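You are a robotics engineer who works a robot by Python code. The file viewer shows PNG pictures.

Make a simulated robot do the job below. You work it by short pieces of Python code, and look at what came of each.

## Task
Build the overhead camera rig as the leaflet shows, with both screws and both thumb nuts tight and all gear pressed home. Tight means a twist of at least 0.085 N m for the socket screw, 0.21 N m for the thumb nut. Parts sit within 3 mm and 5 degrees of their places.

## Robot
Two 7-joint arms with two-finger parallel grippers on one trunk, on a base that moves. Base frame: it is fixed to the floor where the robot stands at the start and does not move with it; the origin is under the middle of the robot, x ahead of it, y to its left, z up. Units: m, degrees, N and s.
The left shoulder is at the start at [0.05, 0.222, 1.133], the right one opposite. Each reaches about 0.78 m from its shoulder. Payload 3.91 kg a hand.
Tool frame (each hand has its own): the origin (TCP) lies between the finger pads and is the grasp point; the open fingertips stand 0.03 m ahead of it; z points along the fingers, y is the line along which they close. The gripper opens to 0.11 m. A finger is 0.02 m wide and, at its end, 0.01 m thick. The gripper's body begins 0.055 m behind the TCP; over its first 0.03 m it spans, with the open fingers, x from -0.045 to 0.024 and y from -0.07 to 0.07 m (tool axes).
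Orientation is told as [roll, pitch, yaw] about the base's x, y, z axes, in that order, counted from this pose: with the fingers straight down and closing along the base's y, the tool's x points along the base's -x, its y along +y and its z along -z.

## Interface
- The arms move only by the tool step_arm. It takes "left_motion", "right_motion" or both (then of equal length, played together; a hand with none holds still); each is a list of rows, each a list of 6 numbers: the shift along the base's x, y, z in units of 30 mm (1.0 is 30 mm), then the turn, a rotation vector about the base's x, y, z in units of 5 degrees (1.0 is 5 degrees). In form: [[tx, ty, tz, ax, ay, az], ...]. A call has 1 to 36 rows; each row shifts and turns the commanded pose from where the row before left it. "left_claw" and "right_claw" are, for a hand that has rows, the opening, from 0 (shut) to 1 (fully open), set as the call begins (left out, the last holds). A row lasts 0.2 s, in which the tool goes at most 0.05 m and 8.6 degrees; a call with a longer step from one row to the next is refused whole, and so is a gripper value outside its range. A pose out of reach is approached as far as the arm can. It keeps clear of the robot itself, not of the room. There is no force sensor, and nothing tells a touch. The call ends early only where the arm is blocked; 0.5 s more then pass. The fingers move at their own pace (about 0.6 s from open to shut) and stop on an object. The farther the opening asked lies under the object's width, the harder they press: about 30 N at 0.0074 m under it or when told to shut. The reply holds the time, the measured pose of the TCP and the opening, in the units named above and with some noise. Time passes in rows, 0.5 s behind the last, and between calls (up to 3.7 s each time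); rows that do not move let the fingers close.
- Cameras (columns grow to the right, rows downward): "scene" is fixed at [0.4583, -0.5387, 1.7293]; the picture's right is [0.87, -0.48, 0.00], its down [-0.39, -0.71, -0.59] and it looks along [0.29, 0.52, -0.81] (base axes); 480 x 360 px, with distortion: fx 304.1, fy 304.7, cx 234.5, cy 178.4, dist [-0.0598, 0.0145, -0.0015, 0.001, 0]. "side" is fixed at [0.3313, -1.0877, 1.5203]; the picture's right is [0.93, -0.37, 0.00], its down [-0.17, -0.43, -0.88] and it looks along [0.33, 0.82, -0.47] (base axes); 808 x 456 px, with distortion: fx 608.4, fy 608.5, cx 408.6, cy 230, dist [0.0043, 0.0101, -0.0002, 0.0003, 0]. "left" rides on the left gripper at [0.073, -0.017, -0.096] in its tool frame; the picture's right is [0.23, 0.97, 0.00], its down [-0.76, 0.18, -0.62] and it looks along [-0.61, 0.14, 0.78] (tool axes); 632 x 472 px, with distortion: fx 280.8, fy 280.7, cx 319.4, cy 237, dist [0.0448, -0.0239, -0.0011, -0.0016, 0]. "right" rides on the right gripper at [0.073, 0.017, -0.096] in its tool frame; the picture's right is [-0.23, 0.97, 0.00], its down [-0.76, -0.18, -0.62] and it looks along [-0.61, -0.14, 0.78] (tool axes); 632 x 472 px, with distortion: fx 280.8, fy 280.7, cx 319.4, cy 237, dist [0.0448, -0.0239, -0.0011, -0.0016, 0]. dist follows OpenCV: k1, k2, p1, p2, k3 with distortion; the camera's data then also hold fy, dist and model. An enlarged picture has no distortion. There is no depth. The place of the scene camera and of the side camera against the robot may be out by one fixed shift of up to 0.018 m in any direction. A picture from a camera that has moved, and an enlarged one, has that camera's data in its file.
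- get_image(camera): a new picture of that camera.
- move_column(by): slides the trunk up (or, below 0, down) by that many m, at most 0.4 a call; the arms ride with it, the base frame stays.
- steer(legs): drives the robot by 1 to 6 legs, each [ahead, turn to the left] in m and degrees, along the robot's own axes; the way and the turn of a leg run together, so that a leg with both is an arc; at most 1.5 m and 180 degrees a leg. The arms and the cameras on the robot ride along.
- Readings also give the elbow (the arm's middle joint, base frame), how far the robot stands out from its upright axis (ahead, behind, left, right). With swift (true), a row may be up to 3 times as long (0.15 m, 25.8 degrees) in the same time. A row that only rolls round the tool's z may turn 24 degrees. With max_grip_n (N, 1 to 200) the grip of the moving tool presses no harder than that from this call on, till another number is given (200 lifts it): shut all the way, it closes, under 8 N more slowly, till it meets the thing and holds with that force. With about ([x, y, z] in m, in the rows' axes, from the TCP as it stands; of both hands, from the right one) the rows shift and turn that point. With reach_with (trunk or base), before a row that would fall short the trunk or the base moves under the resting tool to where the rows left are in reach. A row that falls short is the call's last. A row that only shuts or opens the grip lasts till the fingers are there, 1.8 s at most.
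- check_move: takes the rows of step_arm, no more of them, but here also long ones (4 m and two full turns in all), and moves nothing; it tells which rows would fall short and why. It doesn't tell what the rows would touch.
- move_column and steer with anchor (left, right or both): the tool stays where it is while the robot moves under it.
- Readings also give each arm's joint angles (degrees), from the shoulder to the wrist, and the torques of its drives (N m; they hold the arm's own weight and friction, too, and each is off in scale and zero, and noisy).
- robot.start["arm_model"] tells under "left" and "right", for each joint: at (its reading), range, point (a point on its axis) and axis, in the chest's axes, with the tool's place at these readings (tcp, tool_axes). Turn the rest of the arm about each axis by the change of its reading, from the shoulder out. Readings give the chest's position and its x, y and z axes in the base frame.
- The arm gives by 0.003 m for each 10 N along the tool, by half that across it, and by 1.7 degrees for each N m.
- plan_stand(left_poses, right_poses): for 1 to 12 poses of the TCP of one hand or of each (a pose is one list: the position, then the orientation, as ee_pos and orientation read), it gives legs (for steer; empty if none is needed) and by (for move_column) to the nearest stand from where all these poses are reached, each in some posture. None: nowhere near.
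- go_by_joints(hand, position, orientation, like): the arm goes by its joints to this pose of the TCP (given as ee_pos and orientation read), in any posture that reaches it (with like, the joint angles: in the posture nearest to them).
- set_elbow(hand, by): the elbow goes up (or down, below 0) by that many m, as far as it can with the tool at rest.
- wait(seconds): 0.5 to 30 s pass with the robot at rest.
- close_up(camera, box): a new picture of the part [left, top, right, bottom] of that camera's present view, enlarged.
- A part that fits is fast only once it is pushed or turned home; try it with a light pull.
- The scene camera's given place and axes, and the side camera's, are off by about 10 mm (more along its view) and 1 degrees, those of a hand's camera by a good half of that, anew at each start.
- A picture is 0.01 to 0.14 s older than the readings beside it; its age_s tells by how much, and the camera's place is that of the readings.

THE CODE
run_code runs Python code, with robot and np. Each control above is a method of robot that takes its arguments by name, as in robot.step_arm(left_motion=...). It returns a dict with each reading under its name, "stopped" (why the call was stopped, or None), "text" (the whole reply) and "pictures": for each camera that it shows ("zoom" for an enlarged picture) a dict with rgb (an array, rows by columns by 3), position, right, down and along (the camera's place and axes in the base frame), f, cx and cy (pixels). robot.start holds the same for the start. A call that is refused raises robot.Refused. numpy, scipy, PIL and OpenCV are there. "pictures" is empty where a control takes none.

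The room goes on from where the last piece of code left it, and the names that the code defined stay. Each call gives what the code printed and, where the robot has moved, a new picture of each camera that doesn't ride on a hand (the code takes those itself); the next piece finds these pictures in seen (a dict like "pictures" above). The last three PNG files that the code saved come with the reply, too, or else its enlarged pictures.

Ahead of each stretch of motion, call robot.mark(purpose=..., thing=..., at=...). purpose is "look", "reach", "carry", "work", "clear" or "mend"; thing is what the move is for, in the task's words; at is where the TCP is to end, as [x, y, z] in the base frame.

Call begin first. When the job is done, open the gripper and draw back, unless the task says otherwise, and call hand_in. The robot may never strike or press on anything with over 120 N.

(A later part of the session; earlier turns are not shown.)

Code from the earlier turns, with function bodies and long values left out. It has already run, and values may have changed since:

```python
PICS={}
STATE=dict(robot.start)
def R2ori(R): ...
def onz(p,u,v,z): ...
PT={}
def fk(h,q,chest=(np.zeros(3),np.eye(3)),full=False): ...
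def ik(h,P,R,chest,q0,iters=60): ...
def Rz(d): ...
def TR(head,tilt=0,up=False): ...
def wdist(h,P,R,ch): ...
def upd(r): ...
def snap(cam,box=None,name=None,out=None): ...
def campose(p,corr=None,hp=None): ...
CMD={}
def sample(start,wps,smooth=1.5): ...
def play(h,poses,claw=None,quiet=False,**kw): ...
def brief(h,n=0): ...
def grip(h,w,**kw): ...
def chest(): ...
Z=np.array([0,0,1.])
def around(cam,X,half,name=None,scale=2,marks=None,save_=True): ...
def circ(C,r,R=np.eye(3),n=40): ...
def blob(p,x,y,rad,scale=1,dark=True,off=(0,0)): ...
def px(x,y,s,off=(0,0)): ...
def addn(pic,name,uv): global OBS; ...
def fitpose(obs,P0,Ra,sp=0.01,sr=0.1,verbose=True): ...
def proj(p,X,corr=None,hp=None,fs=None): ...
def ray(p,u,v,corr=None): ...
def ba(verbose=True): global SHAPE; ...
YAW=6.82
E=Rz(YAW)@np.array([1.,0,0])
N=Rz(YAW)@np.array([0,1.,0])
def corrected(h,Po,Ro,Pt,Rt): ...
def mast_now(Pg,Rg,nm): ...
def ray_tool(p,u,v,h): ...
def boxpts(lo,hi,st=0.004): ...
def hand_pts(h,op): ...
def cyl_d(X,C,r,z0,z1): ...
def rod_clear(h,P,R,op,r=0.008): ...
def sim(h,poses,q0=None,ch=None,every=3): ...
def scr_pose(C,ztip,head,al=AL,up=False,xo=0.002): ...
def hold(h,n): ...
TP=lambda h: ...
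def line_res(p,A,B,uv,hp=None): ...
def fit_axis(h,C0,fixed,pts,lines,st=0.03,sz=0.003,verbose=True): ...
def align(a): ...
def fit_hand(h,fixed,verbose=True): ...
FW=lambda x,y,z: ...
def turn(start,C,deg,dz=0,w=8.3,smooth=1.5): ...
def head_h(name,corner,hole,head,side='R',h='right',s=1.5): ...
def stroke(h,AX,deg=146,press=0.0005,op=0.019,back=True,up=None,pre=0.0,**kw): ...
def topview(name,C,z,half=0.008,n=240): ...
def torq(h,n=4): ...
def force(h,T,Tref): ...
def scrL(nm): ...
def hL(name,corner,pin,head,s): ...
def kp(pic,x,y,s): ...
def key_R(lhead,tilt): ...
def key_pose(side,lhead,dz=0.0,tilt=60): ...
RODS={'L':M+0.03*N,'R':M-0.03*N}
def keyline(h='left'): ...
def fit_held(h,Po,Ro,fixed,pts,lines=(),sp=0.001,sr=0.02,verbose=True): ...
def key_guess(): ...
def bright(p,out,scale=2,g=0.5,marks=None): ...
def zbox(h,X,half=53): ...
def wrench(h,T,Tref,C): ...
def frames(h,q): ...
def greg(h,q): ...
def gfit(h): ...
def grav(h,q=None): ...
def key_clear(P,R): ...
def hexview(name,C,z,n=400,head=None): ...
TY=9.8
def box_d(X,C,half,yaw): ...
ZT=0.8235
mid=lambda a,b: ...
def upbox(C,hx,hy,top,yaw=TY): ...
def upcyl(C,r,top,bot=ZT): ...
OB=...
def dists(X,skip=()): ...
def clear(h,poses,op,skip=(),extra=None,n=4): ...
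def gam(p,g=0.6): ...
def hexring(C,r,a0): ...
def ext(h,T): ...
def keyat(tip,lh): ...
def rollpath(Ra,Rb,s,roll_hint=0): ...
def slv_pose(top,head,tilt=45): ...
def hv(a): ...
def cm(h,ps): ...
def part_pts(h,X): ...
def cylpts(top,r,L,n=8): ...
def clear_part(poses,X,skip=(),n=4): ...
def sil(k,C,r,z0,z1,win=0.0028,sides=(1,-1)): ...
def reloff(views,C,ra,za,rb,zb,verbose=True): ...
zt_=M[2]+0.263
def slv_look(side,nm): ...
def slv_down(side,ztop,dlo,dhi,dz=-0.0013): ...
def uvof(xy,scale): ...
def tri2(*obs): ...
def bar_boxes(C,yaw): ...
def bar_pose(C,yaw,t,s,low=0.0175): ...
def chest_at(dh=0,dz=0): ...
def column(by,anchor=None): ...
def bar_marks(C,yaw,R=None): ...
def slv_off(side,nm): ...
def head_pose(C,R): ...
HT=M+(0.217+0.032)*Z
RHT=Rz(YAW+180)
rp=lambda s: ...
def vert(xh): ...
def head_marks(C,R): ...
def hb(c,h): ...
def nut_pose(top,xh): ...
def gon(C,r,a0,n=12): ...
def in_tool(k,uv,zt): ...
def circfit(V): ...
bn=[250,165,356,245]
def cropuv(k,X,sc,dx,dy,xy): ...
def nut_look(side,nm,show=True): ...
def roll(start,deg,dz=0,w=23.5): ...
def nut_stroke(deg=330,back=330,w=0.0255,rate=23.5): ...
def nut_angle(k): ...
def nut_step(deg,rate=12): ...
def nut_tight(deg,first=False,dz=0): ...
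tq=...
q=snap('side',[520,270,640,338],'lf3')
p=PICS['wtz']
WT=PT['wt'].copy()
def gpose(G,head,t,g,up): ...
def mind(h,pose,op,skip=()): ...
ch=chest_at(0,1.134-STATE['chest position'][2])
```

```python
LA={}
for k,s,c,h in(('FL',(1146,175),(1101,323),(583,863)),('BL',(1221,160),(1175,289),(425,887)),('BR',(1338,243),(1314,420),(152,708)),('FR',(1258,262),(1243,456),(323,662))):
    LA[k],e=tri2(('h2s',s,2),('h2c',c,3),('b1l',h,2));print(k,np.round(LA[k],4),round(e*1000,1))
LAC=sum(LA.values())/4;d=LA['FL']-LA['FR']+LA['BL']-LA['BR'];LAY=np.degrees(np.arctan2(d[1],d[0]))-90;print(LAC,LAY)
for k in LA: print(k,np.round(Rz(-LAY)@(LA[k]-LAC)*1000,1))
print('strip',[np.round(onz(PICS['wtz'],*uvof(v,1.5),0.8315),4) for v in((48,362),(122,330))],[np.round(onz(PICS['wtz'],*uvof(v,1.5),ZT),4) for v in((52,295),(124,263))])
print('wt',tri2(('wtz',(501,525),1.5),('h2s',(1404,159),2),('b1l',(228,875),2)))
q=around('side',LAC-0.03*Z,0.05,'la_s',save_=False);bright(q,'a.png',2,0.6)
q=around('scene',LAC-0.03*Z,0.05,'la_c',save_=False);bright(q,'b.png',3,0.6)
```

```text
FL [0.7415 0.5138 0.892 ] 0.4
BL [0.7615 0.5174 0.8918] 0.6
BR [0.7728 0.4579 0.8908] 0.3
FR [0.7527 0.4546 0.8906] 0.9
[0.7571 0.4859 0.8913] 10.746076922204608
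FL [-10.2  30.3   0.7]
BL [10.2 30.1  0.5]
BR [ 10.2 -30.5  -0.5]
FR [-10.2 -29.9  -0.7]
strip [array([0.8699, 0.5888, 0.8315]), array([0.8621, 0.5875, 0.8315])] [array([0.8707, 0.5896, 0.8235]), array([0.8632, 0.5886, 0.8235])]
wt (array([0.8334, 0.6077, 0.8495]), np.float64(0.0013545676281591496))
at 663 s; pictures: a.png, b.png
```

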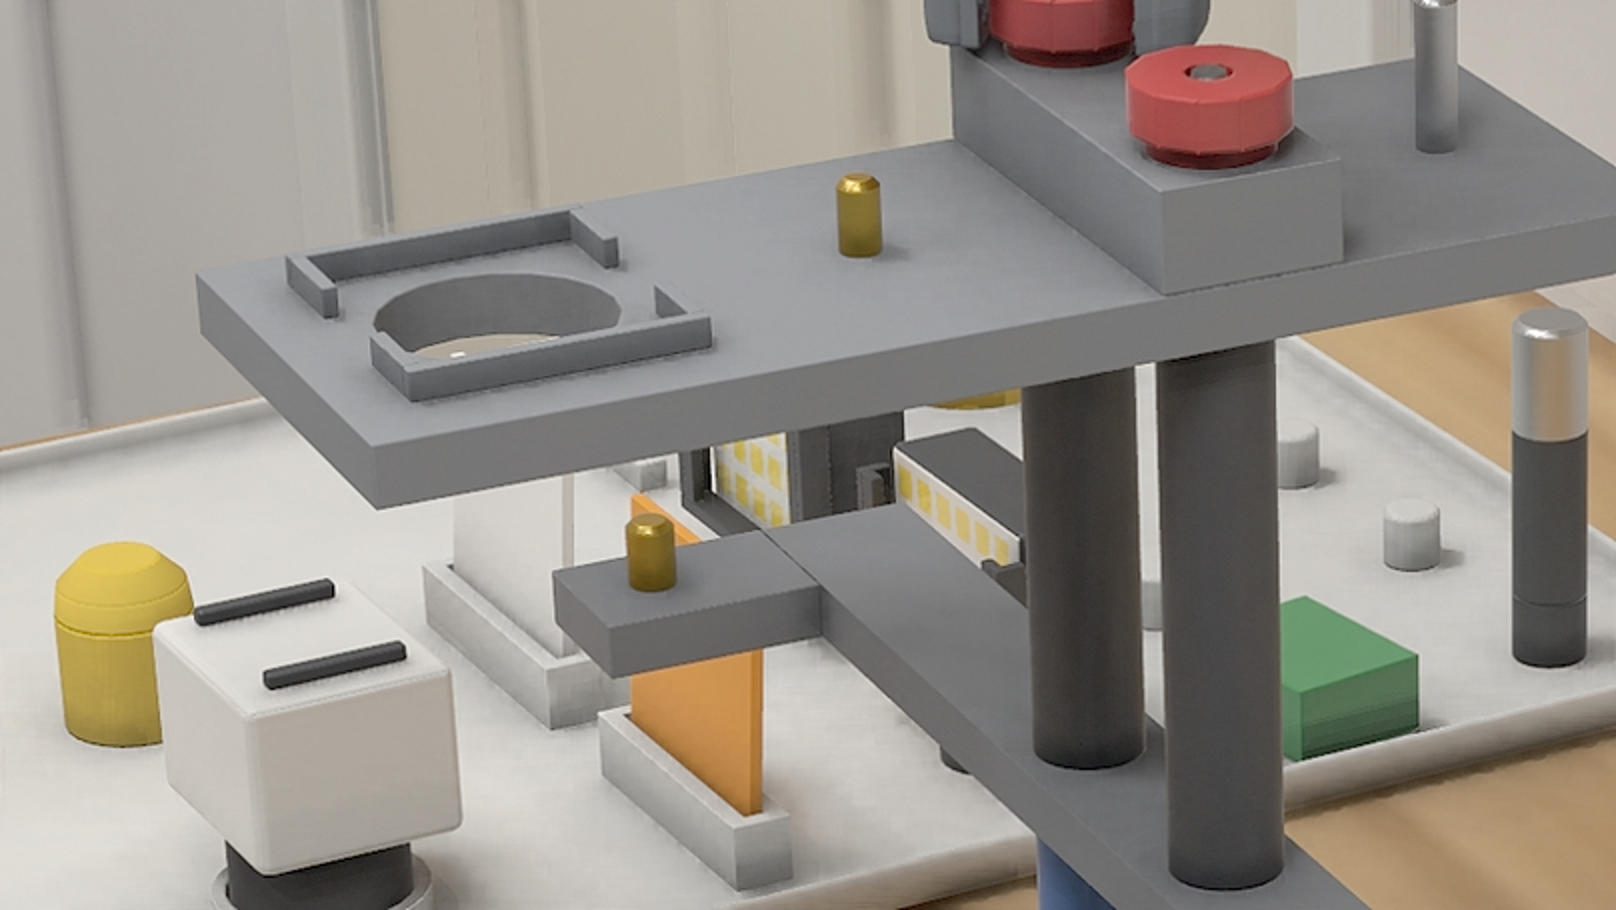

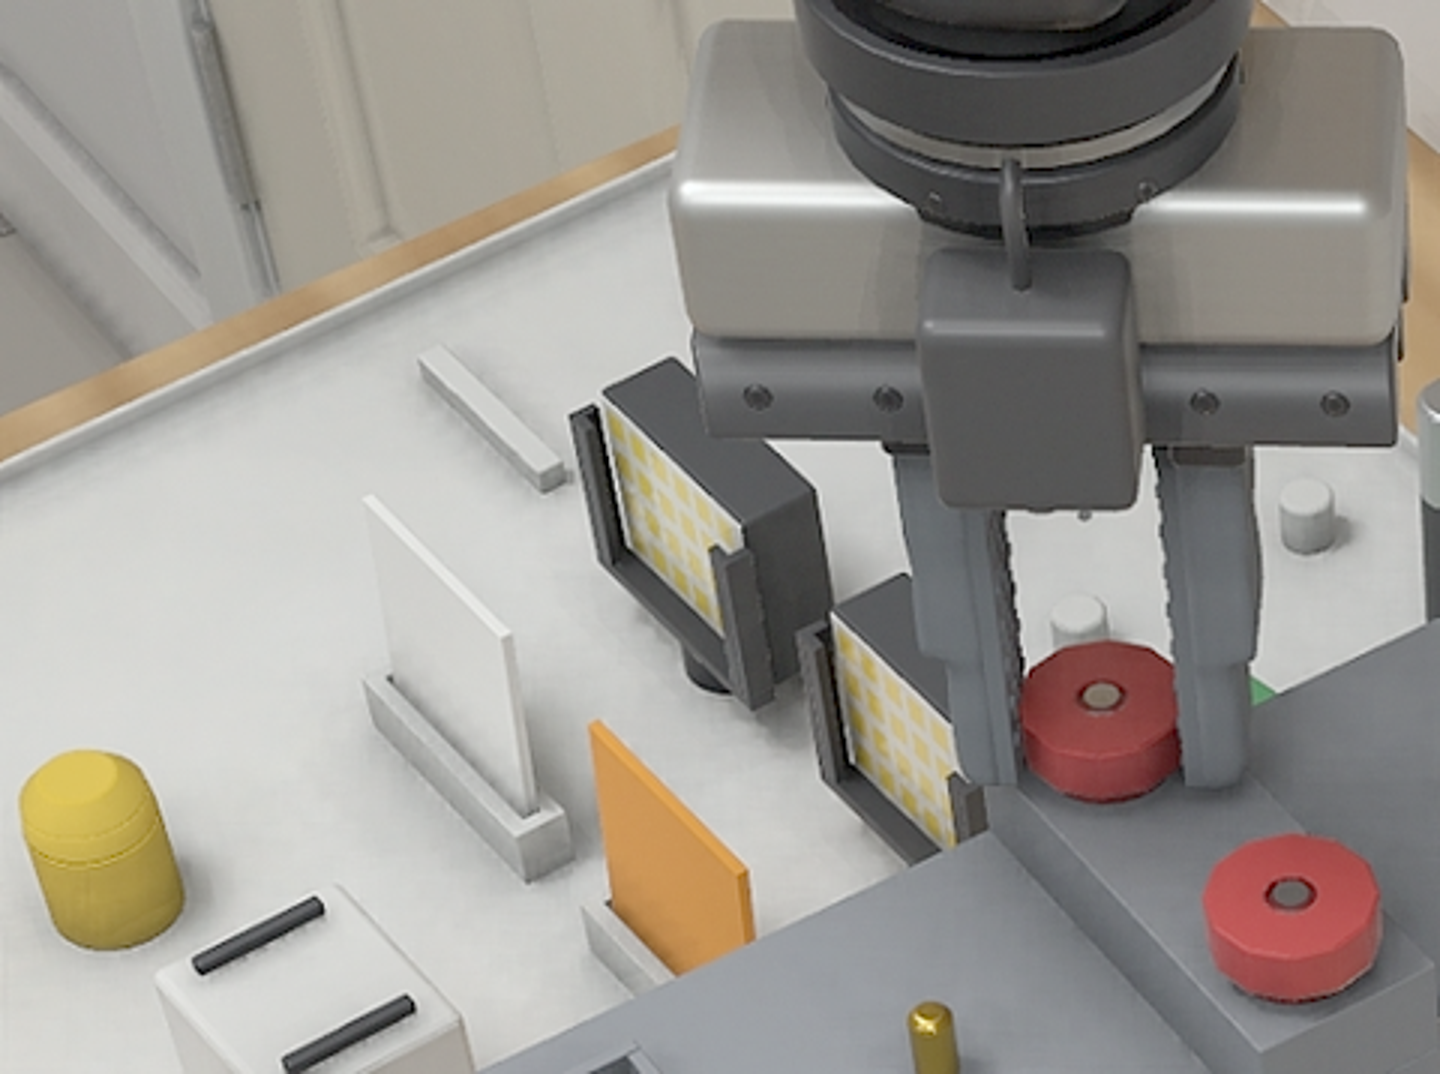

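```python
def lamp_boxes(nm,C,yaw):
    R=Rz(yaw);return {nm:('b',C+R@np.array([0,0,-0.026]),np.array([.0102,.0302,.026]),yaw),nm+'r':('b',C+R@np.array([-0.0145,0,-0.03]),np.array([.005,.034,.024]),yaw)}
OB.update(lamp_boxes('lampA',LAC,LAY));LBC=(PT['lampB_L']+PT['lampB_R'])/2+0.0102*hv(10.8);LBC[2]=0.891;OB.update(lamp_boxes('lampB',LBC,10.8))
OB['strip']=upbox(np.array([0.866,0.588,0])+0.028*hv(TY+90),0.004,0.028,0.8315)
for k,C in dict(pg1=(0.8209,0.5055),pg2=(0.8313,0.446),pg3=(0.8898,0.5171),pg4=(0.9003,0.4581)).items(): OB[k]=upcyl(np.array([*C,0]),0.007,0.836)
WT=np.array([0.834,0.6098,0.848]);HT=HT+0.0003*E
WP=HT-0.06*RHT[:,0]-0.02*Z;MP=HT+0.0552*RHT[:,0]-0.02*Z;CP=HT+0.125*RHT[:,0]-0.02*Z
for t in(46,48,50,52):
    for hd in(25,28,31,34):
        ps=gpose([WT[0],WT[1],0.840],hd,t,0.022,True);print(t,hd,round(wdist('left',*ps,ch),3),mind('left',ps,0.056,('wt','table')),end=' | ')
    print(mind('left',ps,0.056,[k for k in OB if k!='table']))
for hd in(-20,7,20,30,45): ps=gpose(WP+0.0165*Z,hd,50,0.022,True);print(hd,mind('left',ps,0.056,('head','wpin')),mind('left',ps,0.056,('wpin',)))
```

```text
46 25 0.58 ('strip', np.float64(9.5)) | 46 28 0.578 ('strip', np.float64(8.2)) | 46 31 0.576 ('strip', np.float64(7.0)) | 46 34 0.574 ('strip', np.float64(5.7)) | ('table', np.float64(3.4))
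48 25 0.577 ('lampA', np.float64(8.1)) | 48 28 0.575 ('strip', np.float64(8.4)) | 48 31 0.572 ('strip', np.float64(7.0)) | 48 34 0.571 ('strip', np.float64(5.7)) | ('table', np.float64(3.3))
50 25 0.575 ('lampA', np.float64(4.4)) | 50 28 0.572 ('lampA', np.float64(5.9)) | 50 31 0.569 ('strip', np.float64(7.0)) | 50 34 0.568 ('lampAr', np.float64(3.6)) | ('table', np.float64(3.3))
52 25 0.572 ('lampA', np.float64(0.5)) | 52 28 0.569 ('lampA', np.float64(2.6)) | 52 31 0.567 ('lampA', np.float64(3.2)) | 52 34 0.565 ('lampAr', np.float64(1.6)) | ('table', np.float64(3.3))
-20 ('nutR', np.float64(-3.5)) ('nutR', np.float64(-3.5))
7 ('nutL', np.float64(2.9)) ('nutL', np.float64(2.9))
20 ('nutL', np.float64(-1.3)) ('nutL', np.float64(-1.3))
30 ('nutL', np.float64(-3.3)) ('nutL', np.float64(-3.3))
45 ('hblock', np.float64(-1.2)) ('hblock', np.float64(-1.2))
at 663 s; pictures: none, as the robot has not moved
```

```python
for t in(44,46):
    for g in(0.022,):
        print(t,g,[(hd,*mind('left',gpose(WP+0.017*Z,hd,t,g,True),0.051,('wpin','head'))) for hd in(-110,-95,-83,-70,-60,-5,7,15,75,85,97,110)])
for t in(43,44,45):
    for hd in(28,31,34):
        ps=gpose([WT[0],WT[1],0.8405],hd,t,0.022,True);print(t,hd,round(wdist('left',*ps,ch),3),mind('left',ps,0.054,('wt','table')),mind('left',ps,0.054,('wt','table','strip')))
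```

```text
44 0.022 [(-110, 'hblock', np.float64(3.8)), (-95, 'hblock', np.float64(3.9)), (-83, 'hblock', np.float64(1.2)), (-70, 'nutL', np.float64(-0.6)), (-60, 'hblock', np.float64(0.9)), (-5, 'nutR', np.float64(3.0)), (7, 'nutL', np.float64(8.0)), (15, 'nutL', np.float64(4.6)), (75, 'hblock', np.float64(0.9)), (85, 'nutR', np.float64(-0.6)), (97, 'hblock', np.float64(1.2)), (110, 'hblock', np.float64(3.8))]
46 0.022 [(-110, 'hblock', np.float64(3.8)), (-95, 'hblock', np.float64(3.9)), (-83, 'hblock', np.float64(0.8)), (-70, 'nutL', np.float64(-1.0)), (-60, 'hblock', np.float64(0.2)), (-5, 'nutR', np.float64(1.8)), (7, 'nutL', np.float64(6.5)), (15, 'nutL', np.float64(3.2)), (75, 'nutR', np.float64(-0.0)), (85, 'nutR', np.float64(-1.0)), (97, 'hblock', np.float64(0.9)), (110, 'hblock', np.float64(3.8))]
43 28 0.583 ('strip', np.float64(8.3)) ('lampA', np.float64(19.9))
43 31 0.581 ('strip', np.float64(7.3)) ('lampA', np.float64(17.9))
43 34 0.579 ('strip', np.float64(5.9)) ('lampA', np.float64(12.9))
44 28 0.581 ('strip', np.float64(8.4)) ('lampA', np.float64(18.0))
44 31 0.579 ('strip', np.float64(7.3)) ('lampAr', np.float64(16.7))
44 34 0.577 ('strip', np.float64(6.0)) ('lampA', np.float64(12.0))
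45 28 0.579 ('strip', np.float64(8.5)) ('lampA', np.float64(16.1))
45 31 0.577 ('strip', np.float64(7.3)) ('lampAr', np.float64(15.2))
45 34 0.576 ('strip', np.float64(6.0)) ('lampA', np.float64(10.8))
at 663 s; pictures: none, as the robot has not moved
```

```python
P,R=CMD['left'];Pg,Rg=gpose([WT[0],WT[1],0.8405],30,45,0.022,True)
rp=lambda s:rollpath(R,Rg,s,29)
wps=[(P+0.035*Z,R,18),(np.array([0.735,0.23,1.145]),rp(0.3),38),(np.array([0.76,0.40,1.07]),rp(0.8),42)]
ps=[CMD['left']]+sample(CMD['left'],wps);clear('left',ps[4:],0.054);sim('left',ps,every=4);cm('left',ps)
robot.mark(purpose='reach',thing='brass weight',at=list(Pg))
play('left',hold('left',1)+ps[1:4],claw=0.04,quiet=True) if False else None
print(mind('left',(P,R),0.054,('nutL','rodL')))
```

```text
clear: nutL 26.8@0, rodL 34.6@0, hblock 38.5@0, wpin 46.7@0
0 [ 25. 106. -15.  95. 105. -99. -73.] err 0.0 elb [0.51 0.34 1.26] wr [0.72 0.14 1.3 ]
4 [  34.  109.  -20.   94.  101. -102.  -81.] err 0.0 elb [0.5  0.35 1.27] wr [0.71 0.17 1.34]
8 [  54.  125.  -58.  101.   87.  -75. -106.] err 0.0 elb [0.41 0.4  1.28] wr [0.68 0.28 1.28]
11 [  59.  130.  -74.   99.   77.  -56. -115.] err 0.0 elb [0.39 0.41 1.28] wr [0.66 0.34 1.22]
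check (x1): every row is in reach
('hblock', np.float64(4.4))
at 663 s; pictures: scene, side
```

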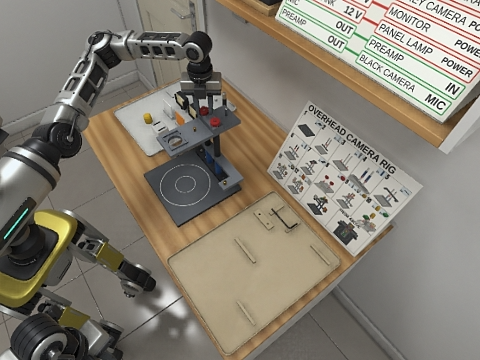

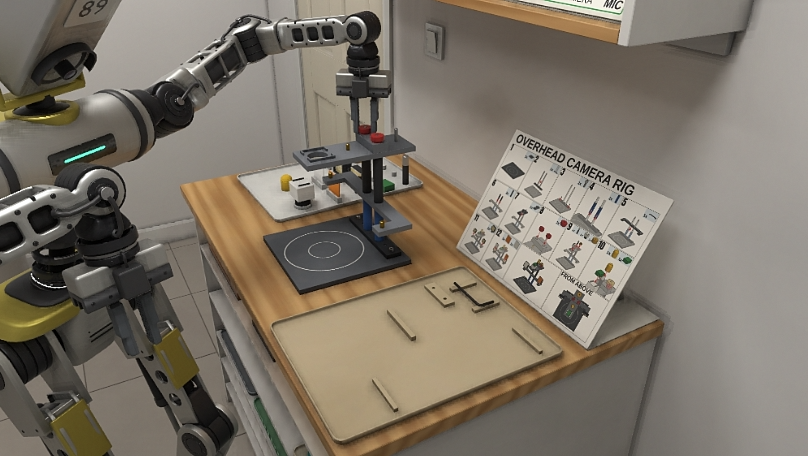

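```python
print(mind('left',(P,R),0.054,('nutL','rodL','hblock','head')))
play('left',ps,claw=0.054)
column(1.134-STATE['chest position'][2])
wps=[(np.array([0.775,0.52,0.955]),Rg,40),(Pg-0.045*Rg[:,2]+0.012*Z,Rg,30)]
ps=sample(CMD['left'],wps);clear('left',ps,0.054);ps2=sample(ps[-1],[(Pg-0.012*Rg[:,2]+0.004*Z,Rg,15),(Pg,Rg,6)]);clear('left',ps2,0.054,skip=('wt',));sim('left',ps+ps2,every=3);cm('left',ps+ps2)
```

```text
('nutR', np.float64(20.9))
t665.7 n12 left [0.7615, 0.3996, 1.0657] res [ 1.5 -0.4 -4.3] [-0.36 -0.04  0.3 ] op 53.7 q [55, 131, -74, 99, 79, -53, -114] tq [-1.05, 7.2, 5.22, -1.68, -0.53, 0.32, 0.03] elb [0.39 0.4  1.28] cz 1.1794
stopped None dz -0.0439
t666.9 n0 left [0.761, 0.4016, 1.0219] res [ 1.   1.6 -2.7] [-0.36 -0.04  0.4 ] op 53.7 q [56, 130, -75, 99, 78, -53, -114] tq [-0.85, 6.16, 5.0, -1.84, -0.52, 0.37, 0.04] elb [0.39 0.4  1.24] cz 1.1355
clear: lampA 23.7@7, lampAr 26.1@7, wt 31.5@7, table 47.7@7
clear: table 3.9@6, strip 7.8@6, lampAr 16.5@6, lampA 17.3@6
0 [  57.  130.  -77.   98.   77.  -51. -116.] err 0.0 elb [0.39 0.4  1.24] wr [0.66 0.35 1.17]
3 [  63.  127.  -95.   83.   73.  -31. -125.] err 0.0 elb [0.4  0.41 1.21] wr [0.66 0.44 1.1 ]
6 [  76.  117. -113.   58.   95.  -21. -153.] err 0.0 elb [0.43 0.41 1.16] wr [0.67 0.51 1.04]
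9 [  88.  113. -122.   48.  103.  -22. -165.] err 0.0 elb [0.45 0.4  1.13] wr [0.69 0.52 1.02]
11 [ 116.  113. -129.   38.   87.  -28. -169.] err 8.3 elb [0.46 0.39 1.08] wr [0.7  0.53 1.  ]
12 [ 119.  113. -132.   35.   87.  -28. -169.] err 12.7 elb [0.46 0.39 1.07] wr [0.7  0.53 0.99]
13 [ 121.  112. -135.   34.   87.  -27. -169.] err 15.9 elb [0.46 0.38 1.07] wr [0.7  0.53 0.99]
14 [ 122.  112. -136.   33.   87.  -27. -169.] err 17.2 elb [0.47 0.38 1.07] wr [0.7  0.53 0.98]
check (x1): left hand would fall short: row 12, 13, 14 (row 12: joint 7 at its end (1 is at the shoulder); short by 0.004 m and 0.0 degrees; another posture of the arm reaches the last pose; with reach_with the robot looks for a place from which the rows are in reach)
at 667 s; pictures: scene, side
```

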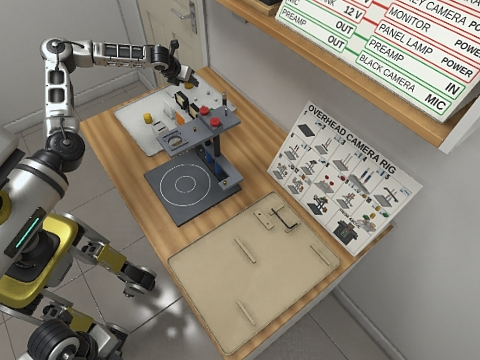

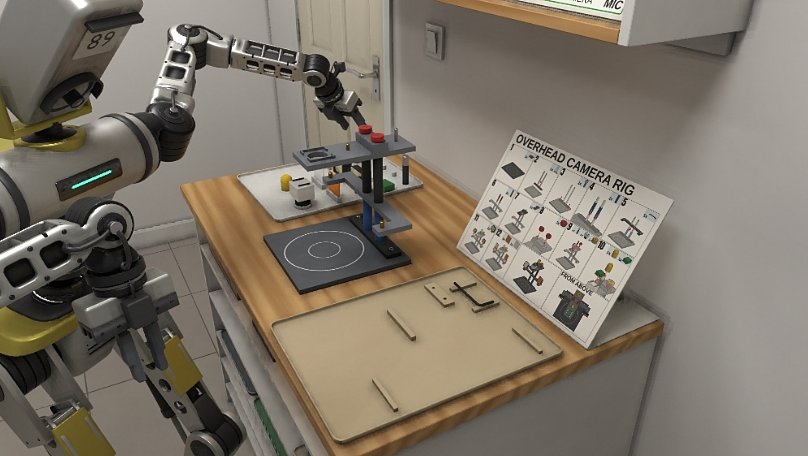

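```python
Pp=Pg-0.06*Rg[:,2]+0.035*Z
q0=np.array(STATE['left_joint angles'],float)
qt,e=ik('left',Pp,Rg,chest(),[70,118,-110,58,-88,25,25]);print(np.round(qt),e)
jp=[fk('left',q0+(qt-q0)*s,chest()) for s in np.linspace(0,1,21)]
clear('left',jp,0.054,n=5);print([np.round(p[0],2).tolist() for p in jp[::3]])
ps2=sample((Pp,Rg),[(Pg-0.02*Rg[:,2]+0.008*Z,Rg,20),(Pg,Rg,7)]);clear('left',ps2,0.054,skip=('wt',));q=sim('left',ps2,qt,every=3)
Ph,Rh=gpose(WP+(0.030+0.017+0.004)*Z,YAW,45,0.022,True)
B=[(Pg+0.012*Z,Rg,8),(Pg+0.09*Z-0.02*hv(30),Rg,30),(np.array([0.79,0.42,1.09]),TR(22,45,True),40),(Ph+0.02*Z+0.09*N,Rh,40),(Ph+0.012*Z+0.01*N,Rh,30),(Ph,Rh,6)]
ps3=sample((Pg,Rg),B);clear('left',ps3[1:],0.044,skip=('wt',));sim('left',ps3,q,every=3)
```

```text
[  72.  120. -107.   61.  -85.   24.   26.] 1.9680168466361905e-05
clear: lampA 52.6@20, lampAr 56.8@20, wt 64.4@20, white 71.3@20, pg1 81.0@20
[[0.76, 0.4, 1.02], [0.8, 0.45, 1.05], [0.83, 0.48, 1.08], [0.85, 0.49, 1.08], [0.86, 0.49, 1.06], [0.84, 0.5, 1.01], [0.81, 0.54, 0.96]]
clear: table 3.9@8, strip 7.8@8, lampAr 16.5@8, lampA 17.3@8
0 [  74.  119. -108.   60.  -84.   24.   25.] err 0.0 elb [0.42 0.41 1.17] wr [0.67 0.52 1.06]
3 [  92.  112. -125.   44.  -74.   22.   11.] err 0.0 elb [0.46 0.4  1.12] wr [0.69 0.53 1.02]
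6 [ 111.  108. -140.   32.  -68.   24.   -0.] err 0.0 elb [0.47 0.38 1.09] wr [0.7  0.53 1.  ]
8 [ 124.  108. -144.   27.  -72.   27.   -4.] err 0.0 elb [0.48 0.37 1.08] wr [0.7  0.53 0.99]
clear: table 15.0@0, strip 15.8@0, wpin 19.0@19, lampA 21.0@0
0 [ 122.  108. -143.   27.  -72.   27.   -4.] err 0.0 elb [0.48 0.37 1.08] wr [0.7  0.53 0.99]
3 [  87.  113. -115.   45.  -78.   27.   12.] err 0.0 elb [0.45 0.4  1.13] wr [0.69 0.53 1.05]
6 [ 63. 124. -91.  70. -91.  32.  33.] err 0.0 elb [0.41 0.41 1.2 ] wr [0.68 0.48 1.13]
9 [ 54. 132. -74.  89. -96.  42.  44.] err 0.0 elb [0.38 0.4  1.25] wr [0.67 0.4  1.2 ]
12 [ 49. 135. -60. 103. -98.  50.  52.] err 0.0 elb [0.37 0.39 1.27] wr [0.65 0.31 1.24]
15 [ 44. 134. -44. 114. -97.  57.  60.] err 0.0 elb [0.39 0.38 1.29] wr [0.63 0.22 1.27]
18 [  29.  126.  -25.  115. -100.   65.   72.] err 0.0 elb [0.45 0.35 1.29] wr [0.63 0.13 1.27]
21 [  22.  124.  -20.  115. -103.   66.   77.] err 0.0 elb [0.46 0.34 1.29] wr [0.63 0.1  1.26]
22 [  22.  124.  -20.  115. -103.   66.   77.] err 0.0 elb [0.47 0.34 1.29] wr [0.63 0.1  1.26]
at 667 s; pictures: none, as the robot has not moved
```

```python
qt,e=ik('left',Pp,Rg,chest(),[60,121,-97,61,-90,18,22]);print(np.round(qt),e)
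jp=[fk('left',q0+(qt-q0)*s,chest()) for s in np.linspace(0,1,21)];assert clear('left',jp,0.054,n=3)>0.04
def byjoints(h,P,R,like):
    r=upd(robot.go_by_joints(hand=h,position=[float(x) for x in P],orientation=[float(x) for x in R2ori(R)],like=[float(x) for x in like]));CMD[h]=(np.array(P),R);print('stopped',r['stopped']);brief(h)
byjoints('left',Pp,Rg,qt)
ps2=sample(CMD['left'],[(Pg-0.02*Rg[:,2]+0.008*Z,Rg,20),(Pg,Rg,7)]);cm('left',ps2);cm('left',ps2+sample((Pg,Rg),B))
p=snap('left',[180,60,460,270],'w1');bright(p,'a.png',2,0.7,marks=[circ(WT,0.022),circ(WT,0.0045)])
```

```text
[  68.  120. -107.   61.  -81.   22.   26.] 7.683006622443594e-07
clear: lampA 52.6@20, lampAr 56.8@20, wt 64.3@20
stopped None
t671.0 n0 left [0.7836, 0.5805, 0.9328] res [-0.2 -0.3 -0.7] [-0.1   0.17  0.  ] op 53.7 q [63, 119, -106, 62, -76, 20, 25] tq [-2.52, 6.52, 3.47, -3.26, -0.03, -0.54, -0.04] elb [0.43 0.4  1.18] cz 1.1344
check (x1): every row is in reach
check (x1): every row is in reach
at 671 s; pictures: scene, side, a.png
```

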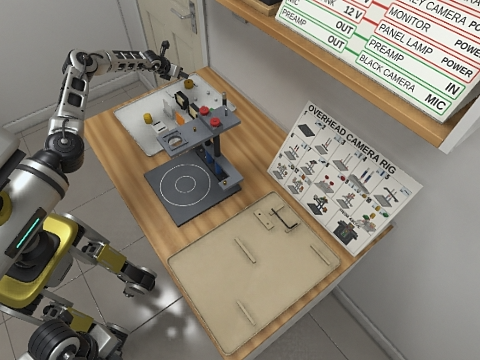

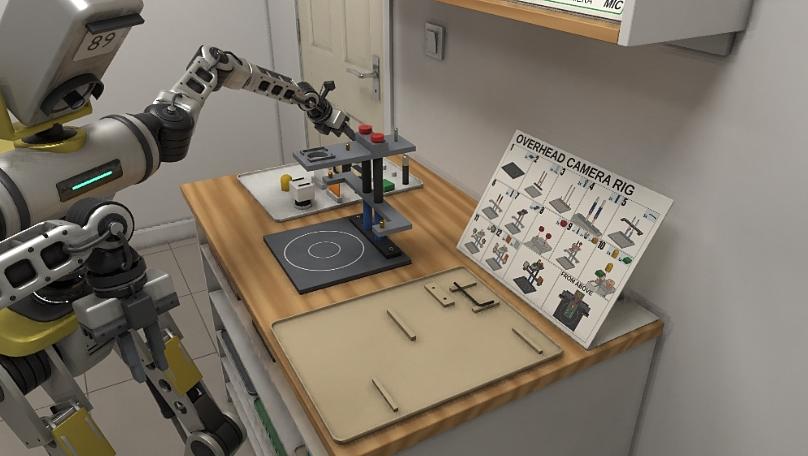

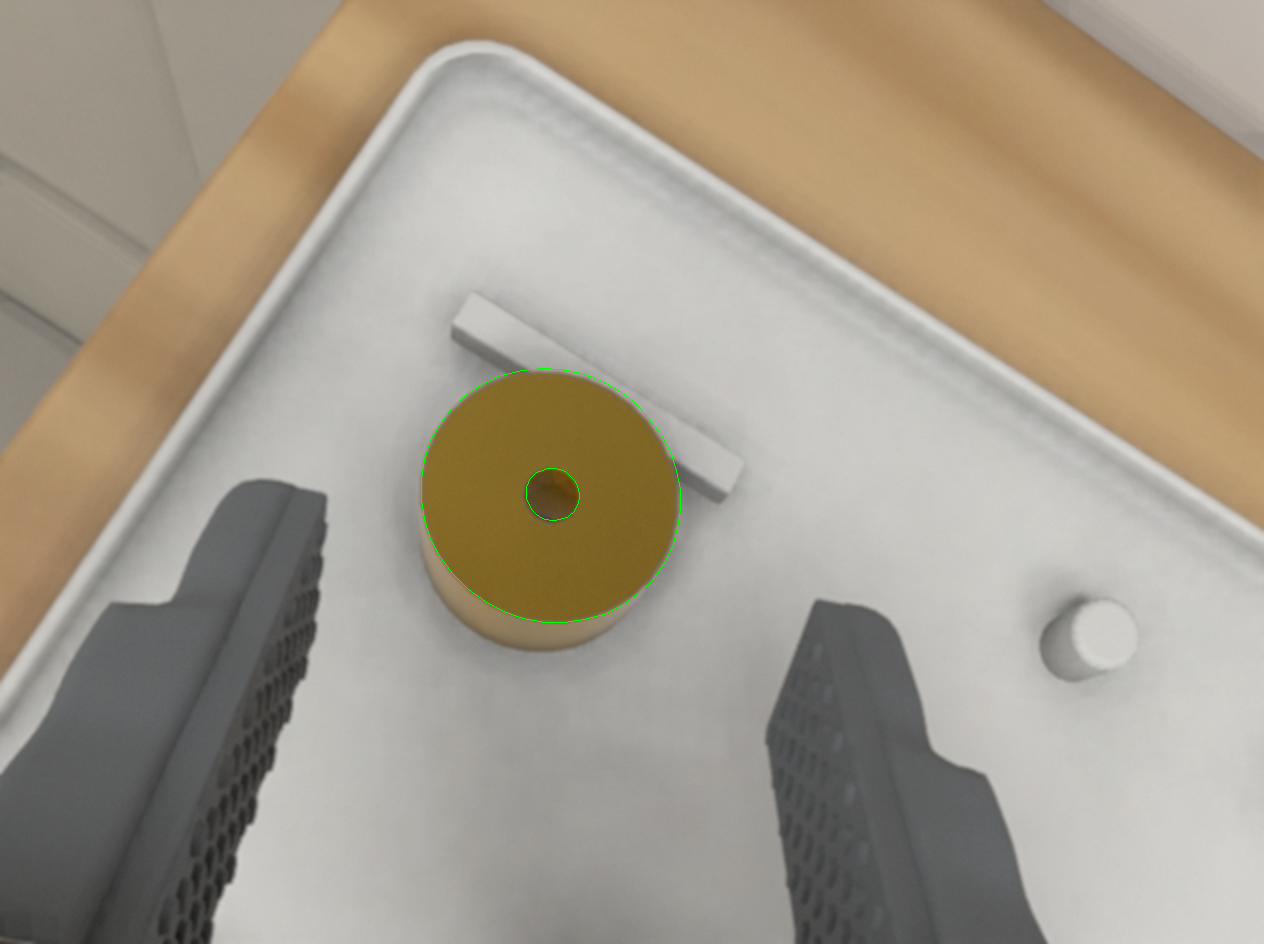

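```python
import inspect
robot.mark(purpose="reach", thing="brass weight", at=[float(x) for x in Pg])
play('left',ps2)
print(np.round((np.array(STATE['left_ee_pos'])-Pg)*1000,1))
T_free=torq('left') if 'torq' in globals() else None
grip('left',0.0,max_grip_n=200)
p=snap('left',name='wt_g',out='wt_g.png')
```

```text
t673.1 n9 left [0.8223, 0.6006, 0.8566] res [ 1.8 -1.4  0.5] [-0.11  0.05  0.03] op 53.7 q [118, 107, -146, 28, -64, 25, -4] tq [-1.95, -8.01, 2.14, -1.96, 0.06, -0.69, 0.03] elb [0.48 0.37 1.08] cz 1.1321
[ 1.8 -1.4  0.5]
left J7 [ 0.01  0.    0.   -0.01] mean [-1.678 -7.627  2.395 -2.152  0.028 -0.688  0.   ]
t676.3 n1 left [0.8218, 0.6009, 0.8568] res [ 1.3 -1.1  0.7] [-0.27  0.19  0.06] op 42.3 q [118, 107, -146, 28, -64, 25, -5] tq [-1.01, -7.58, 2.3, -1.98, 0.03, -0.62, -0.03] elb [0.48 0.38 1.08] cz 1.1321
at 676 s; pictures: scene, side, wt_g.png
```

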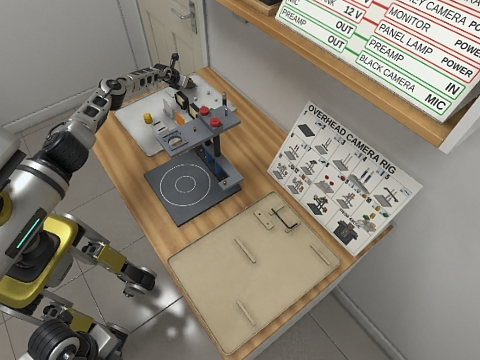

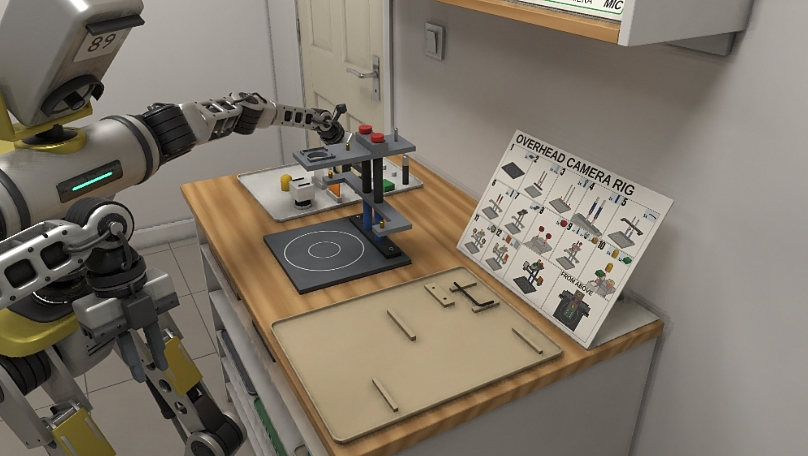

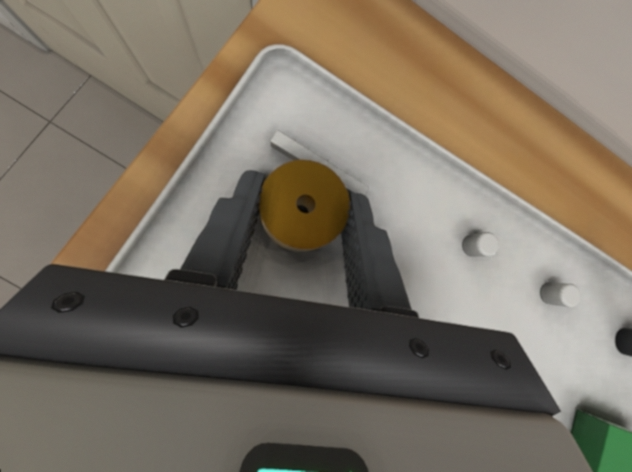

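```python
OB.pop('wt',None)
ps=sample(CMD['left'],B)
cm('left',ps)
print(len(ps))
clear('left',ps,0.044)
```

```text
check (x1): every row is in reach
23
clear: table 6.5@0, strip 9.5@0, lampAr 17.7@0, lampA 18.6@0
at 676 s; pictures: scene, side
```

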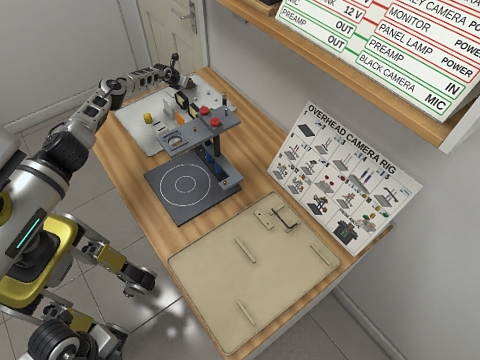

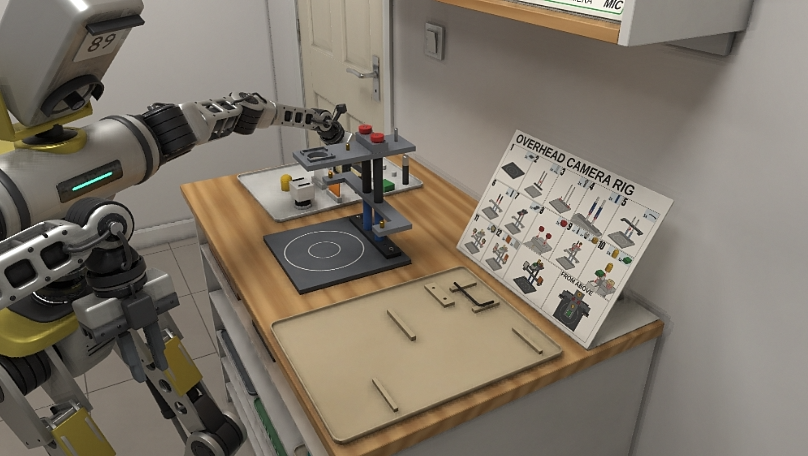

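```python
robot.mark(purpose="carry", thing="brass weight", at=[float(x) for x in gpose(WP+0.017*Z,YAW,45,0.022,True)[0]])
play('left',ps+hold('left',0)+[ps[-1]])
pl=snap('left',name='wt_h',out='wt_h.png')
X=WP+0.04*Z
around('side',X,0.05,'wt_hs'); around('scene',X,0.05,'wt_hc')
```

```text
t681.4 n24 left [0.7685, 0.1199, 1.126] res [ 1.3  0.4 -1. ] [-0.01  0.1   0.08] op 42.3 q [22, 124, -20, 116, -104, 66, 78] tq [4.7, 8.94, 5.38, -3.43, -1.18, -0.31, -0.03] elb [0.47 0.34 1.29] cz 1.1373
at 681 s; pictures: scene, side, wt_h.png, wt_hs.png, wt_hc.png
```

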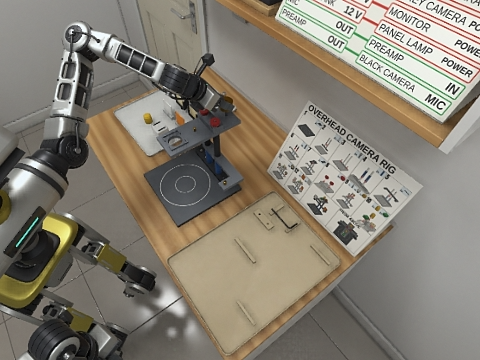

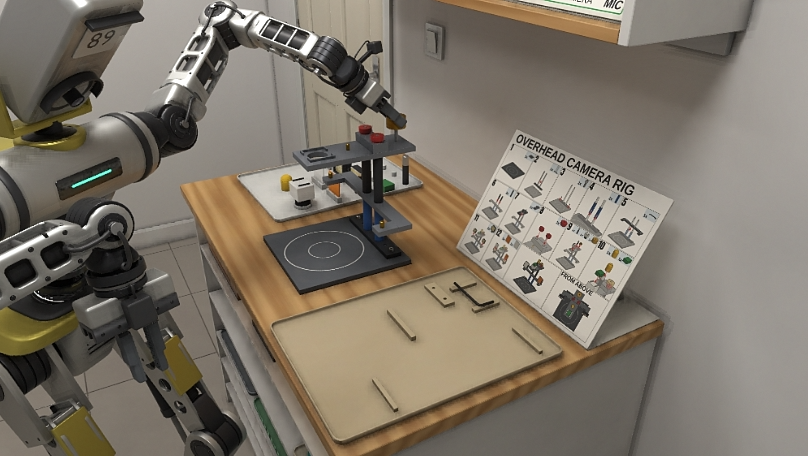

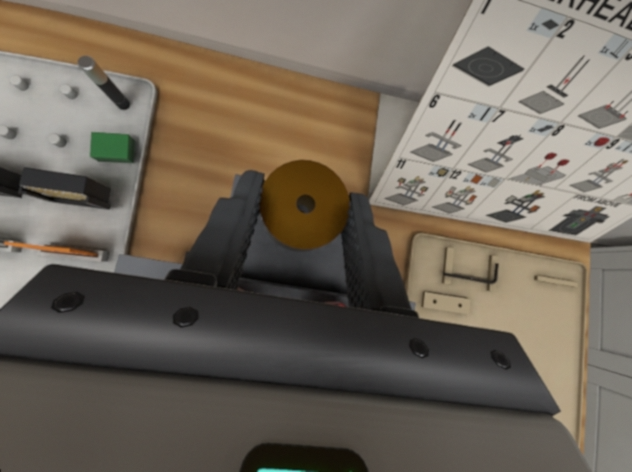

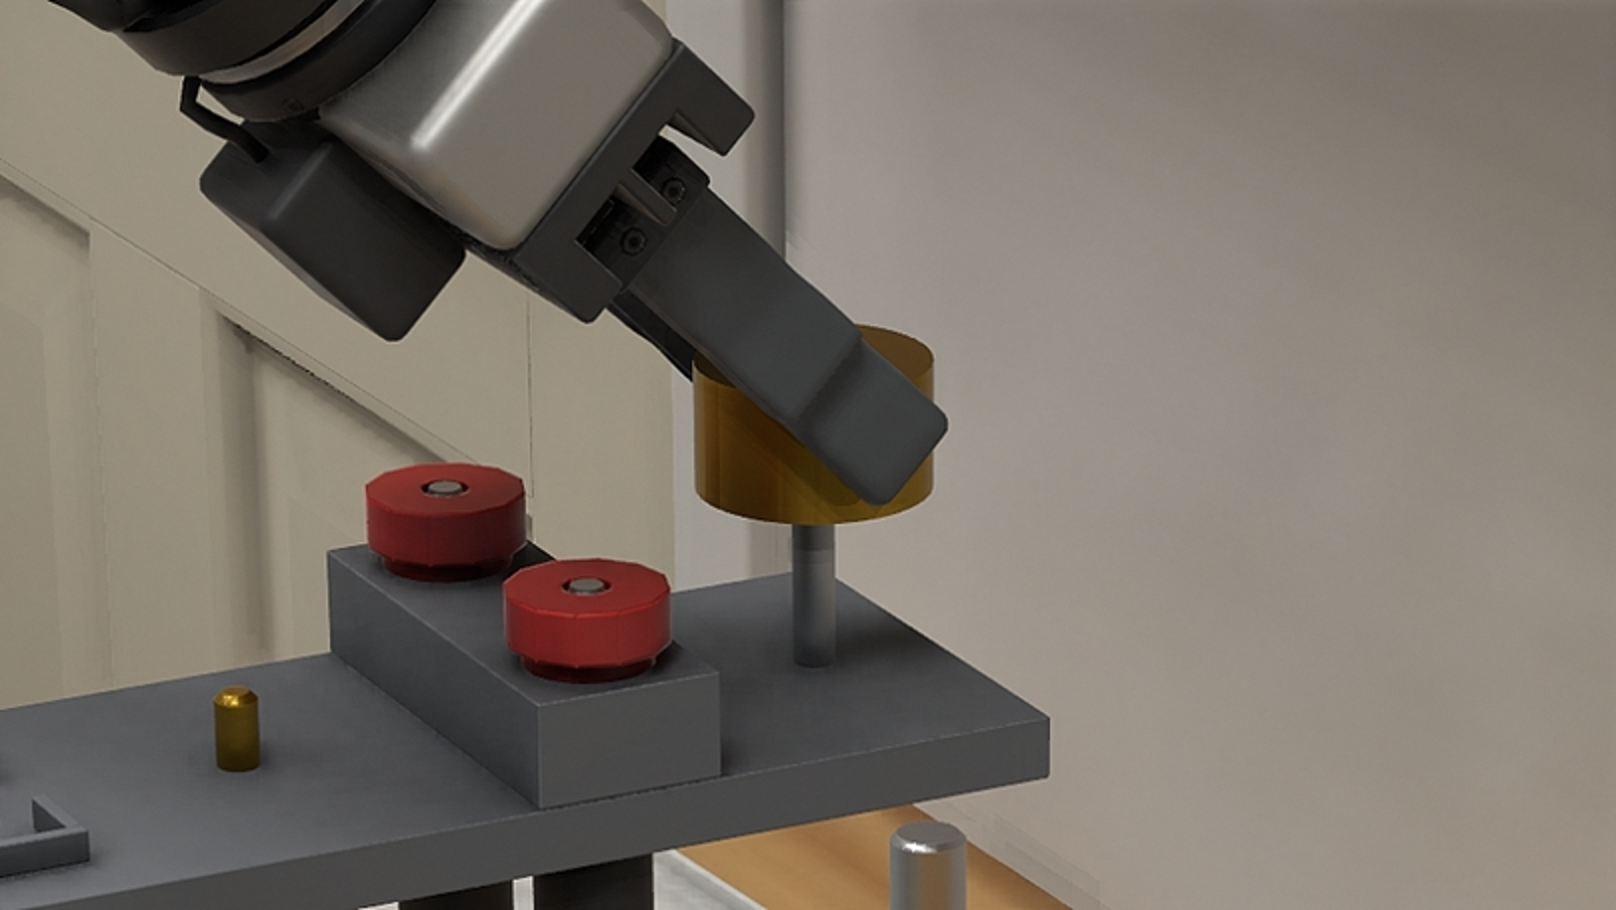

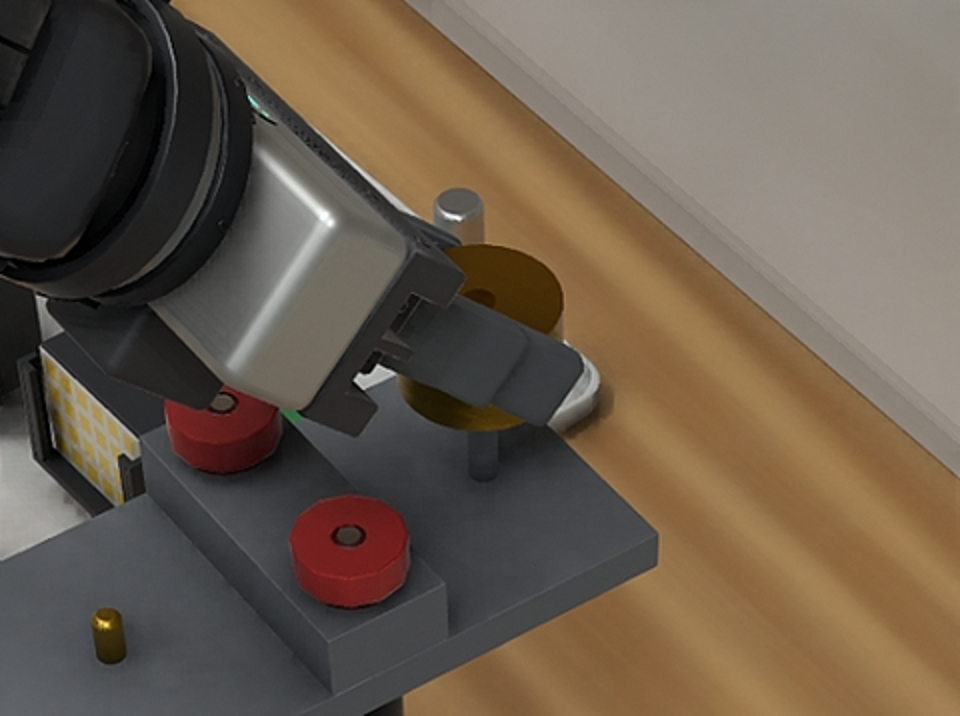

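```python
p=snap('left',[306-53,204-40,306+53,204+40],name='wt_hz')
pos,Rc=campose(p); print(pos-WP)
bright(p,'wt_hz.png',2,0.5,[circ(WP+0.030*Z,0.004)] if True else None)
```

```text
[-0.0313  0.0071  0.1892]
at 681 s; pictures: wt_hz.png
```

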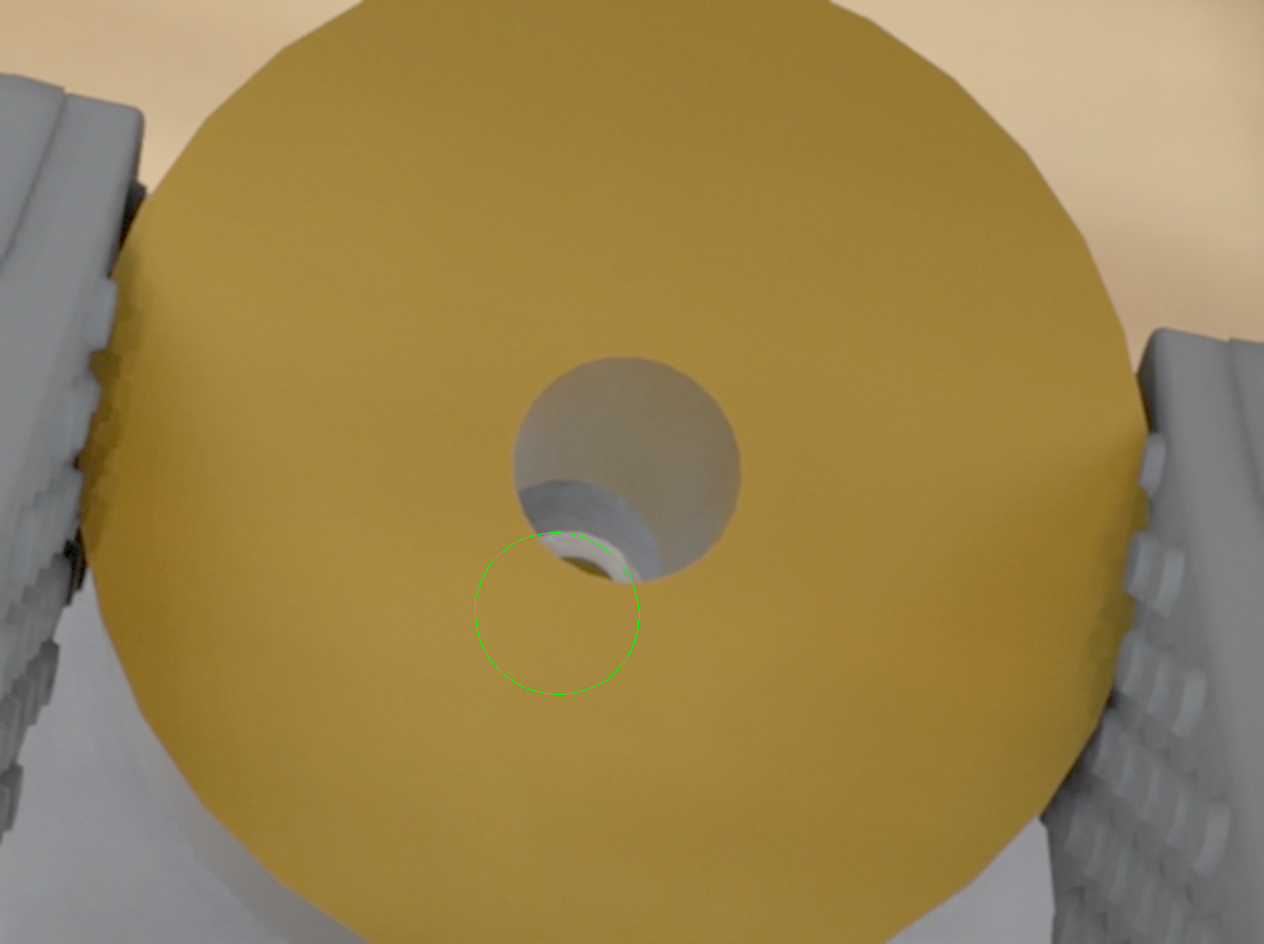

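```python
p=PICS['wt_hz']
def cf(pts,z,r=None):
    V=np.array([onz(p,*uvof(q,2),z) for q in pts])
    if r is None: return circfit(V)
    from scipy.optimize import least_squares
    s=least_squares(lambda c: np.linalg.norm(V[:,:2]-c,axis=1)-r, WP[:2]);return s.x,r
top=cf([(513,468),(627,356),(741,470),(627,583),(546,390),(708,390),(708,550)],WP[2]+0.0575);print((top[0]-WP[:2])*1000,top[1]*1000)
bot=cf([(519,490),(568,480),(610,492),(640,518),(662,565)],WP[2]+0.0335,top[1]);print((bot[0]-WP[:2])*1000)
pin=cf([(539,536),(568,531),(600,538),(625,555),(641,578)],WP[2]+0.029,0.004);print((pin[0]-WP[:2])*1000)
for k in ['wt_hs','wt_hc']:
    u,o,r=sil(k,WP,0.022,WP[2]+0.036,WP[2]+0.042); _,o2,r2=sil(k,WP,0.004,WP[2]+0.002,WP[2]+0.010)
    print(k,np.round(u,2),o*1000,r*2000,o2*1000,r2*2000)
```

```text
[1.1757 0.1984] 4.653490658507415
[1.1539 0.3139]
[ 0.4547 -0.534 ]
wt_hs [ 0.94 -0.35  0.  ] 0.5500000000007548 43.900000000001256 0.42499999999994975 7.849999999999953
wt_hc [ 0.9  -0.44  0.  ] -3.09999999999935 44.00000000000126 0.5749999999999488 8.049999999999951
at 681 s; pictures: none, as the robot has not moved
```

```python
P,R=CMD['left'];P1=P+np.array([-0.0005,-0.0008,-0.001])
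ps=sample(CMD['left'],[(P1,R,1.5),(P1-0.005*Z,R,2.5),(P1-0.029*Z,R,7)])
clear('left',ps+[(P1-0.037*Z,R)],0.044,skip=('wpin',))
play('left',ps)
T0=np.array(STATE['left_joint torques']);print(np.round(ext('left',T0),2) if True else '')
around('side',WP+0.02*Z,0.05,'wt_s1');
```

```text
clear: head -0.1@8, nutR 4.1@8, nutL 4.1@8, hblock 12.6@8
t683.3 n8 left [0.7676, 0.1185, 1.0957] res [ 0.9 -0.2 -1.3] [0.06 0.11 0.15] op 42.3 q [22, 122, -24, 118, -109, 65, 82] tq [4.55, 8.79, 5.54, -2.49, -1.04, -0.3, 0.03] elb [0.48 0.34 1.28] cz 1.1373
[ 0.52  0.38  0.81 -0.23 -0.56 -0.22  0.03]
at 683 s; pictures: scene, side, wt_s1.png
```

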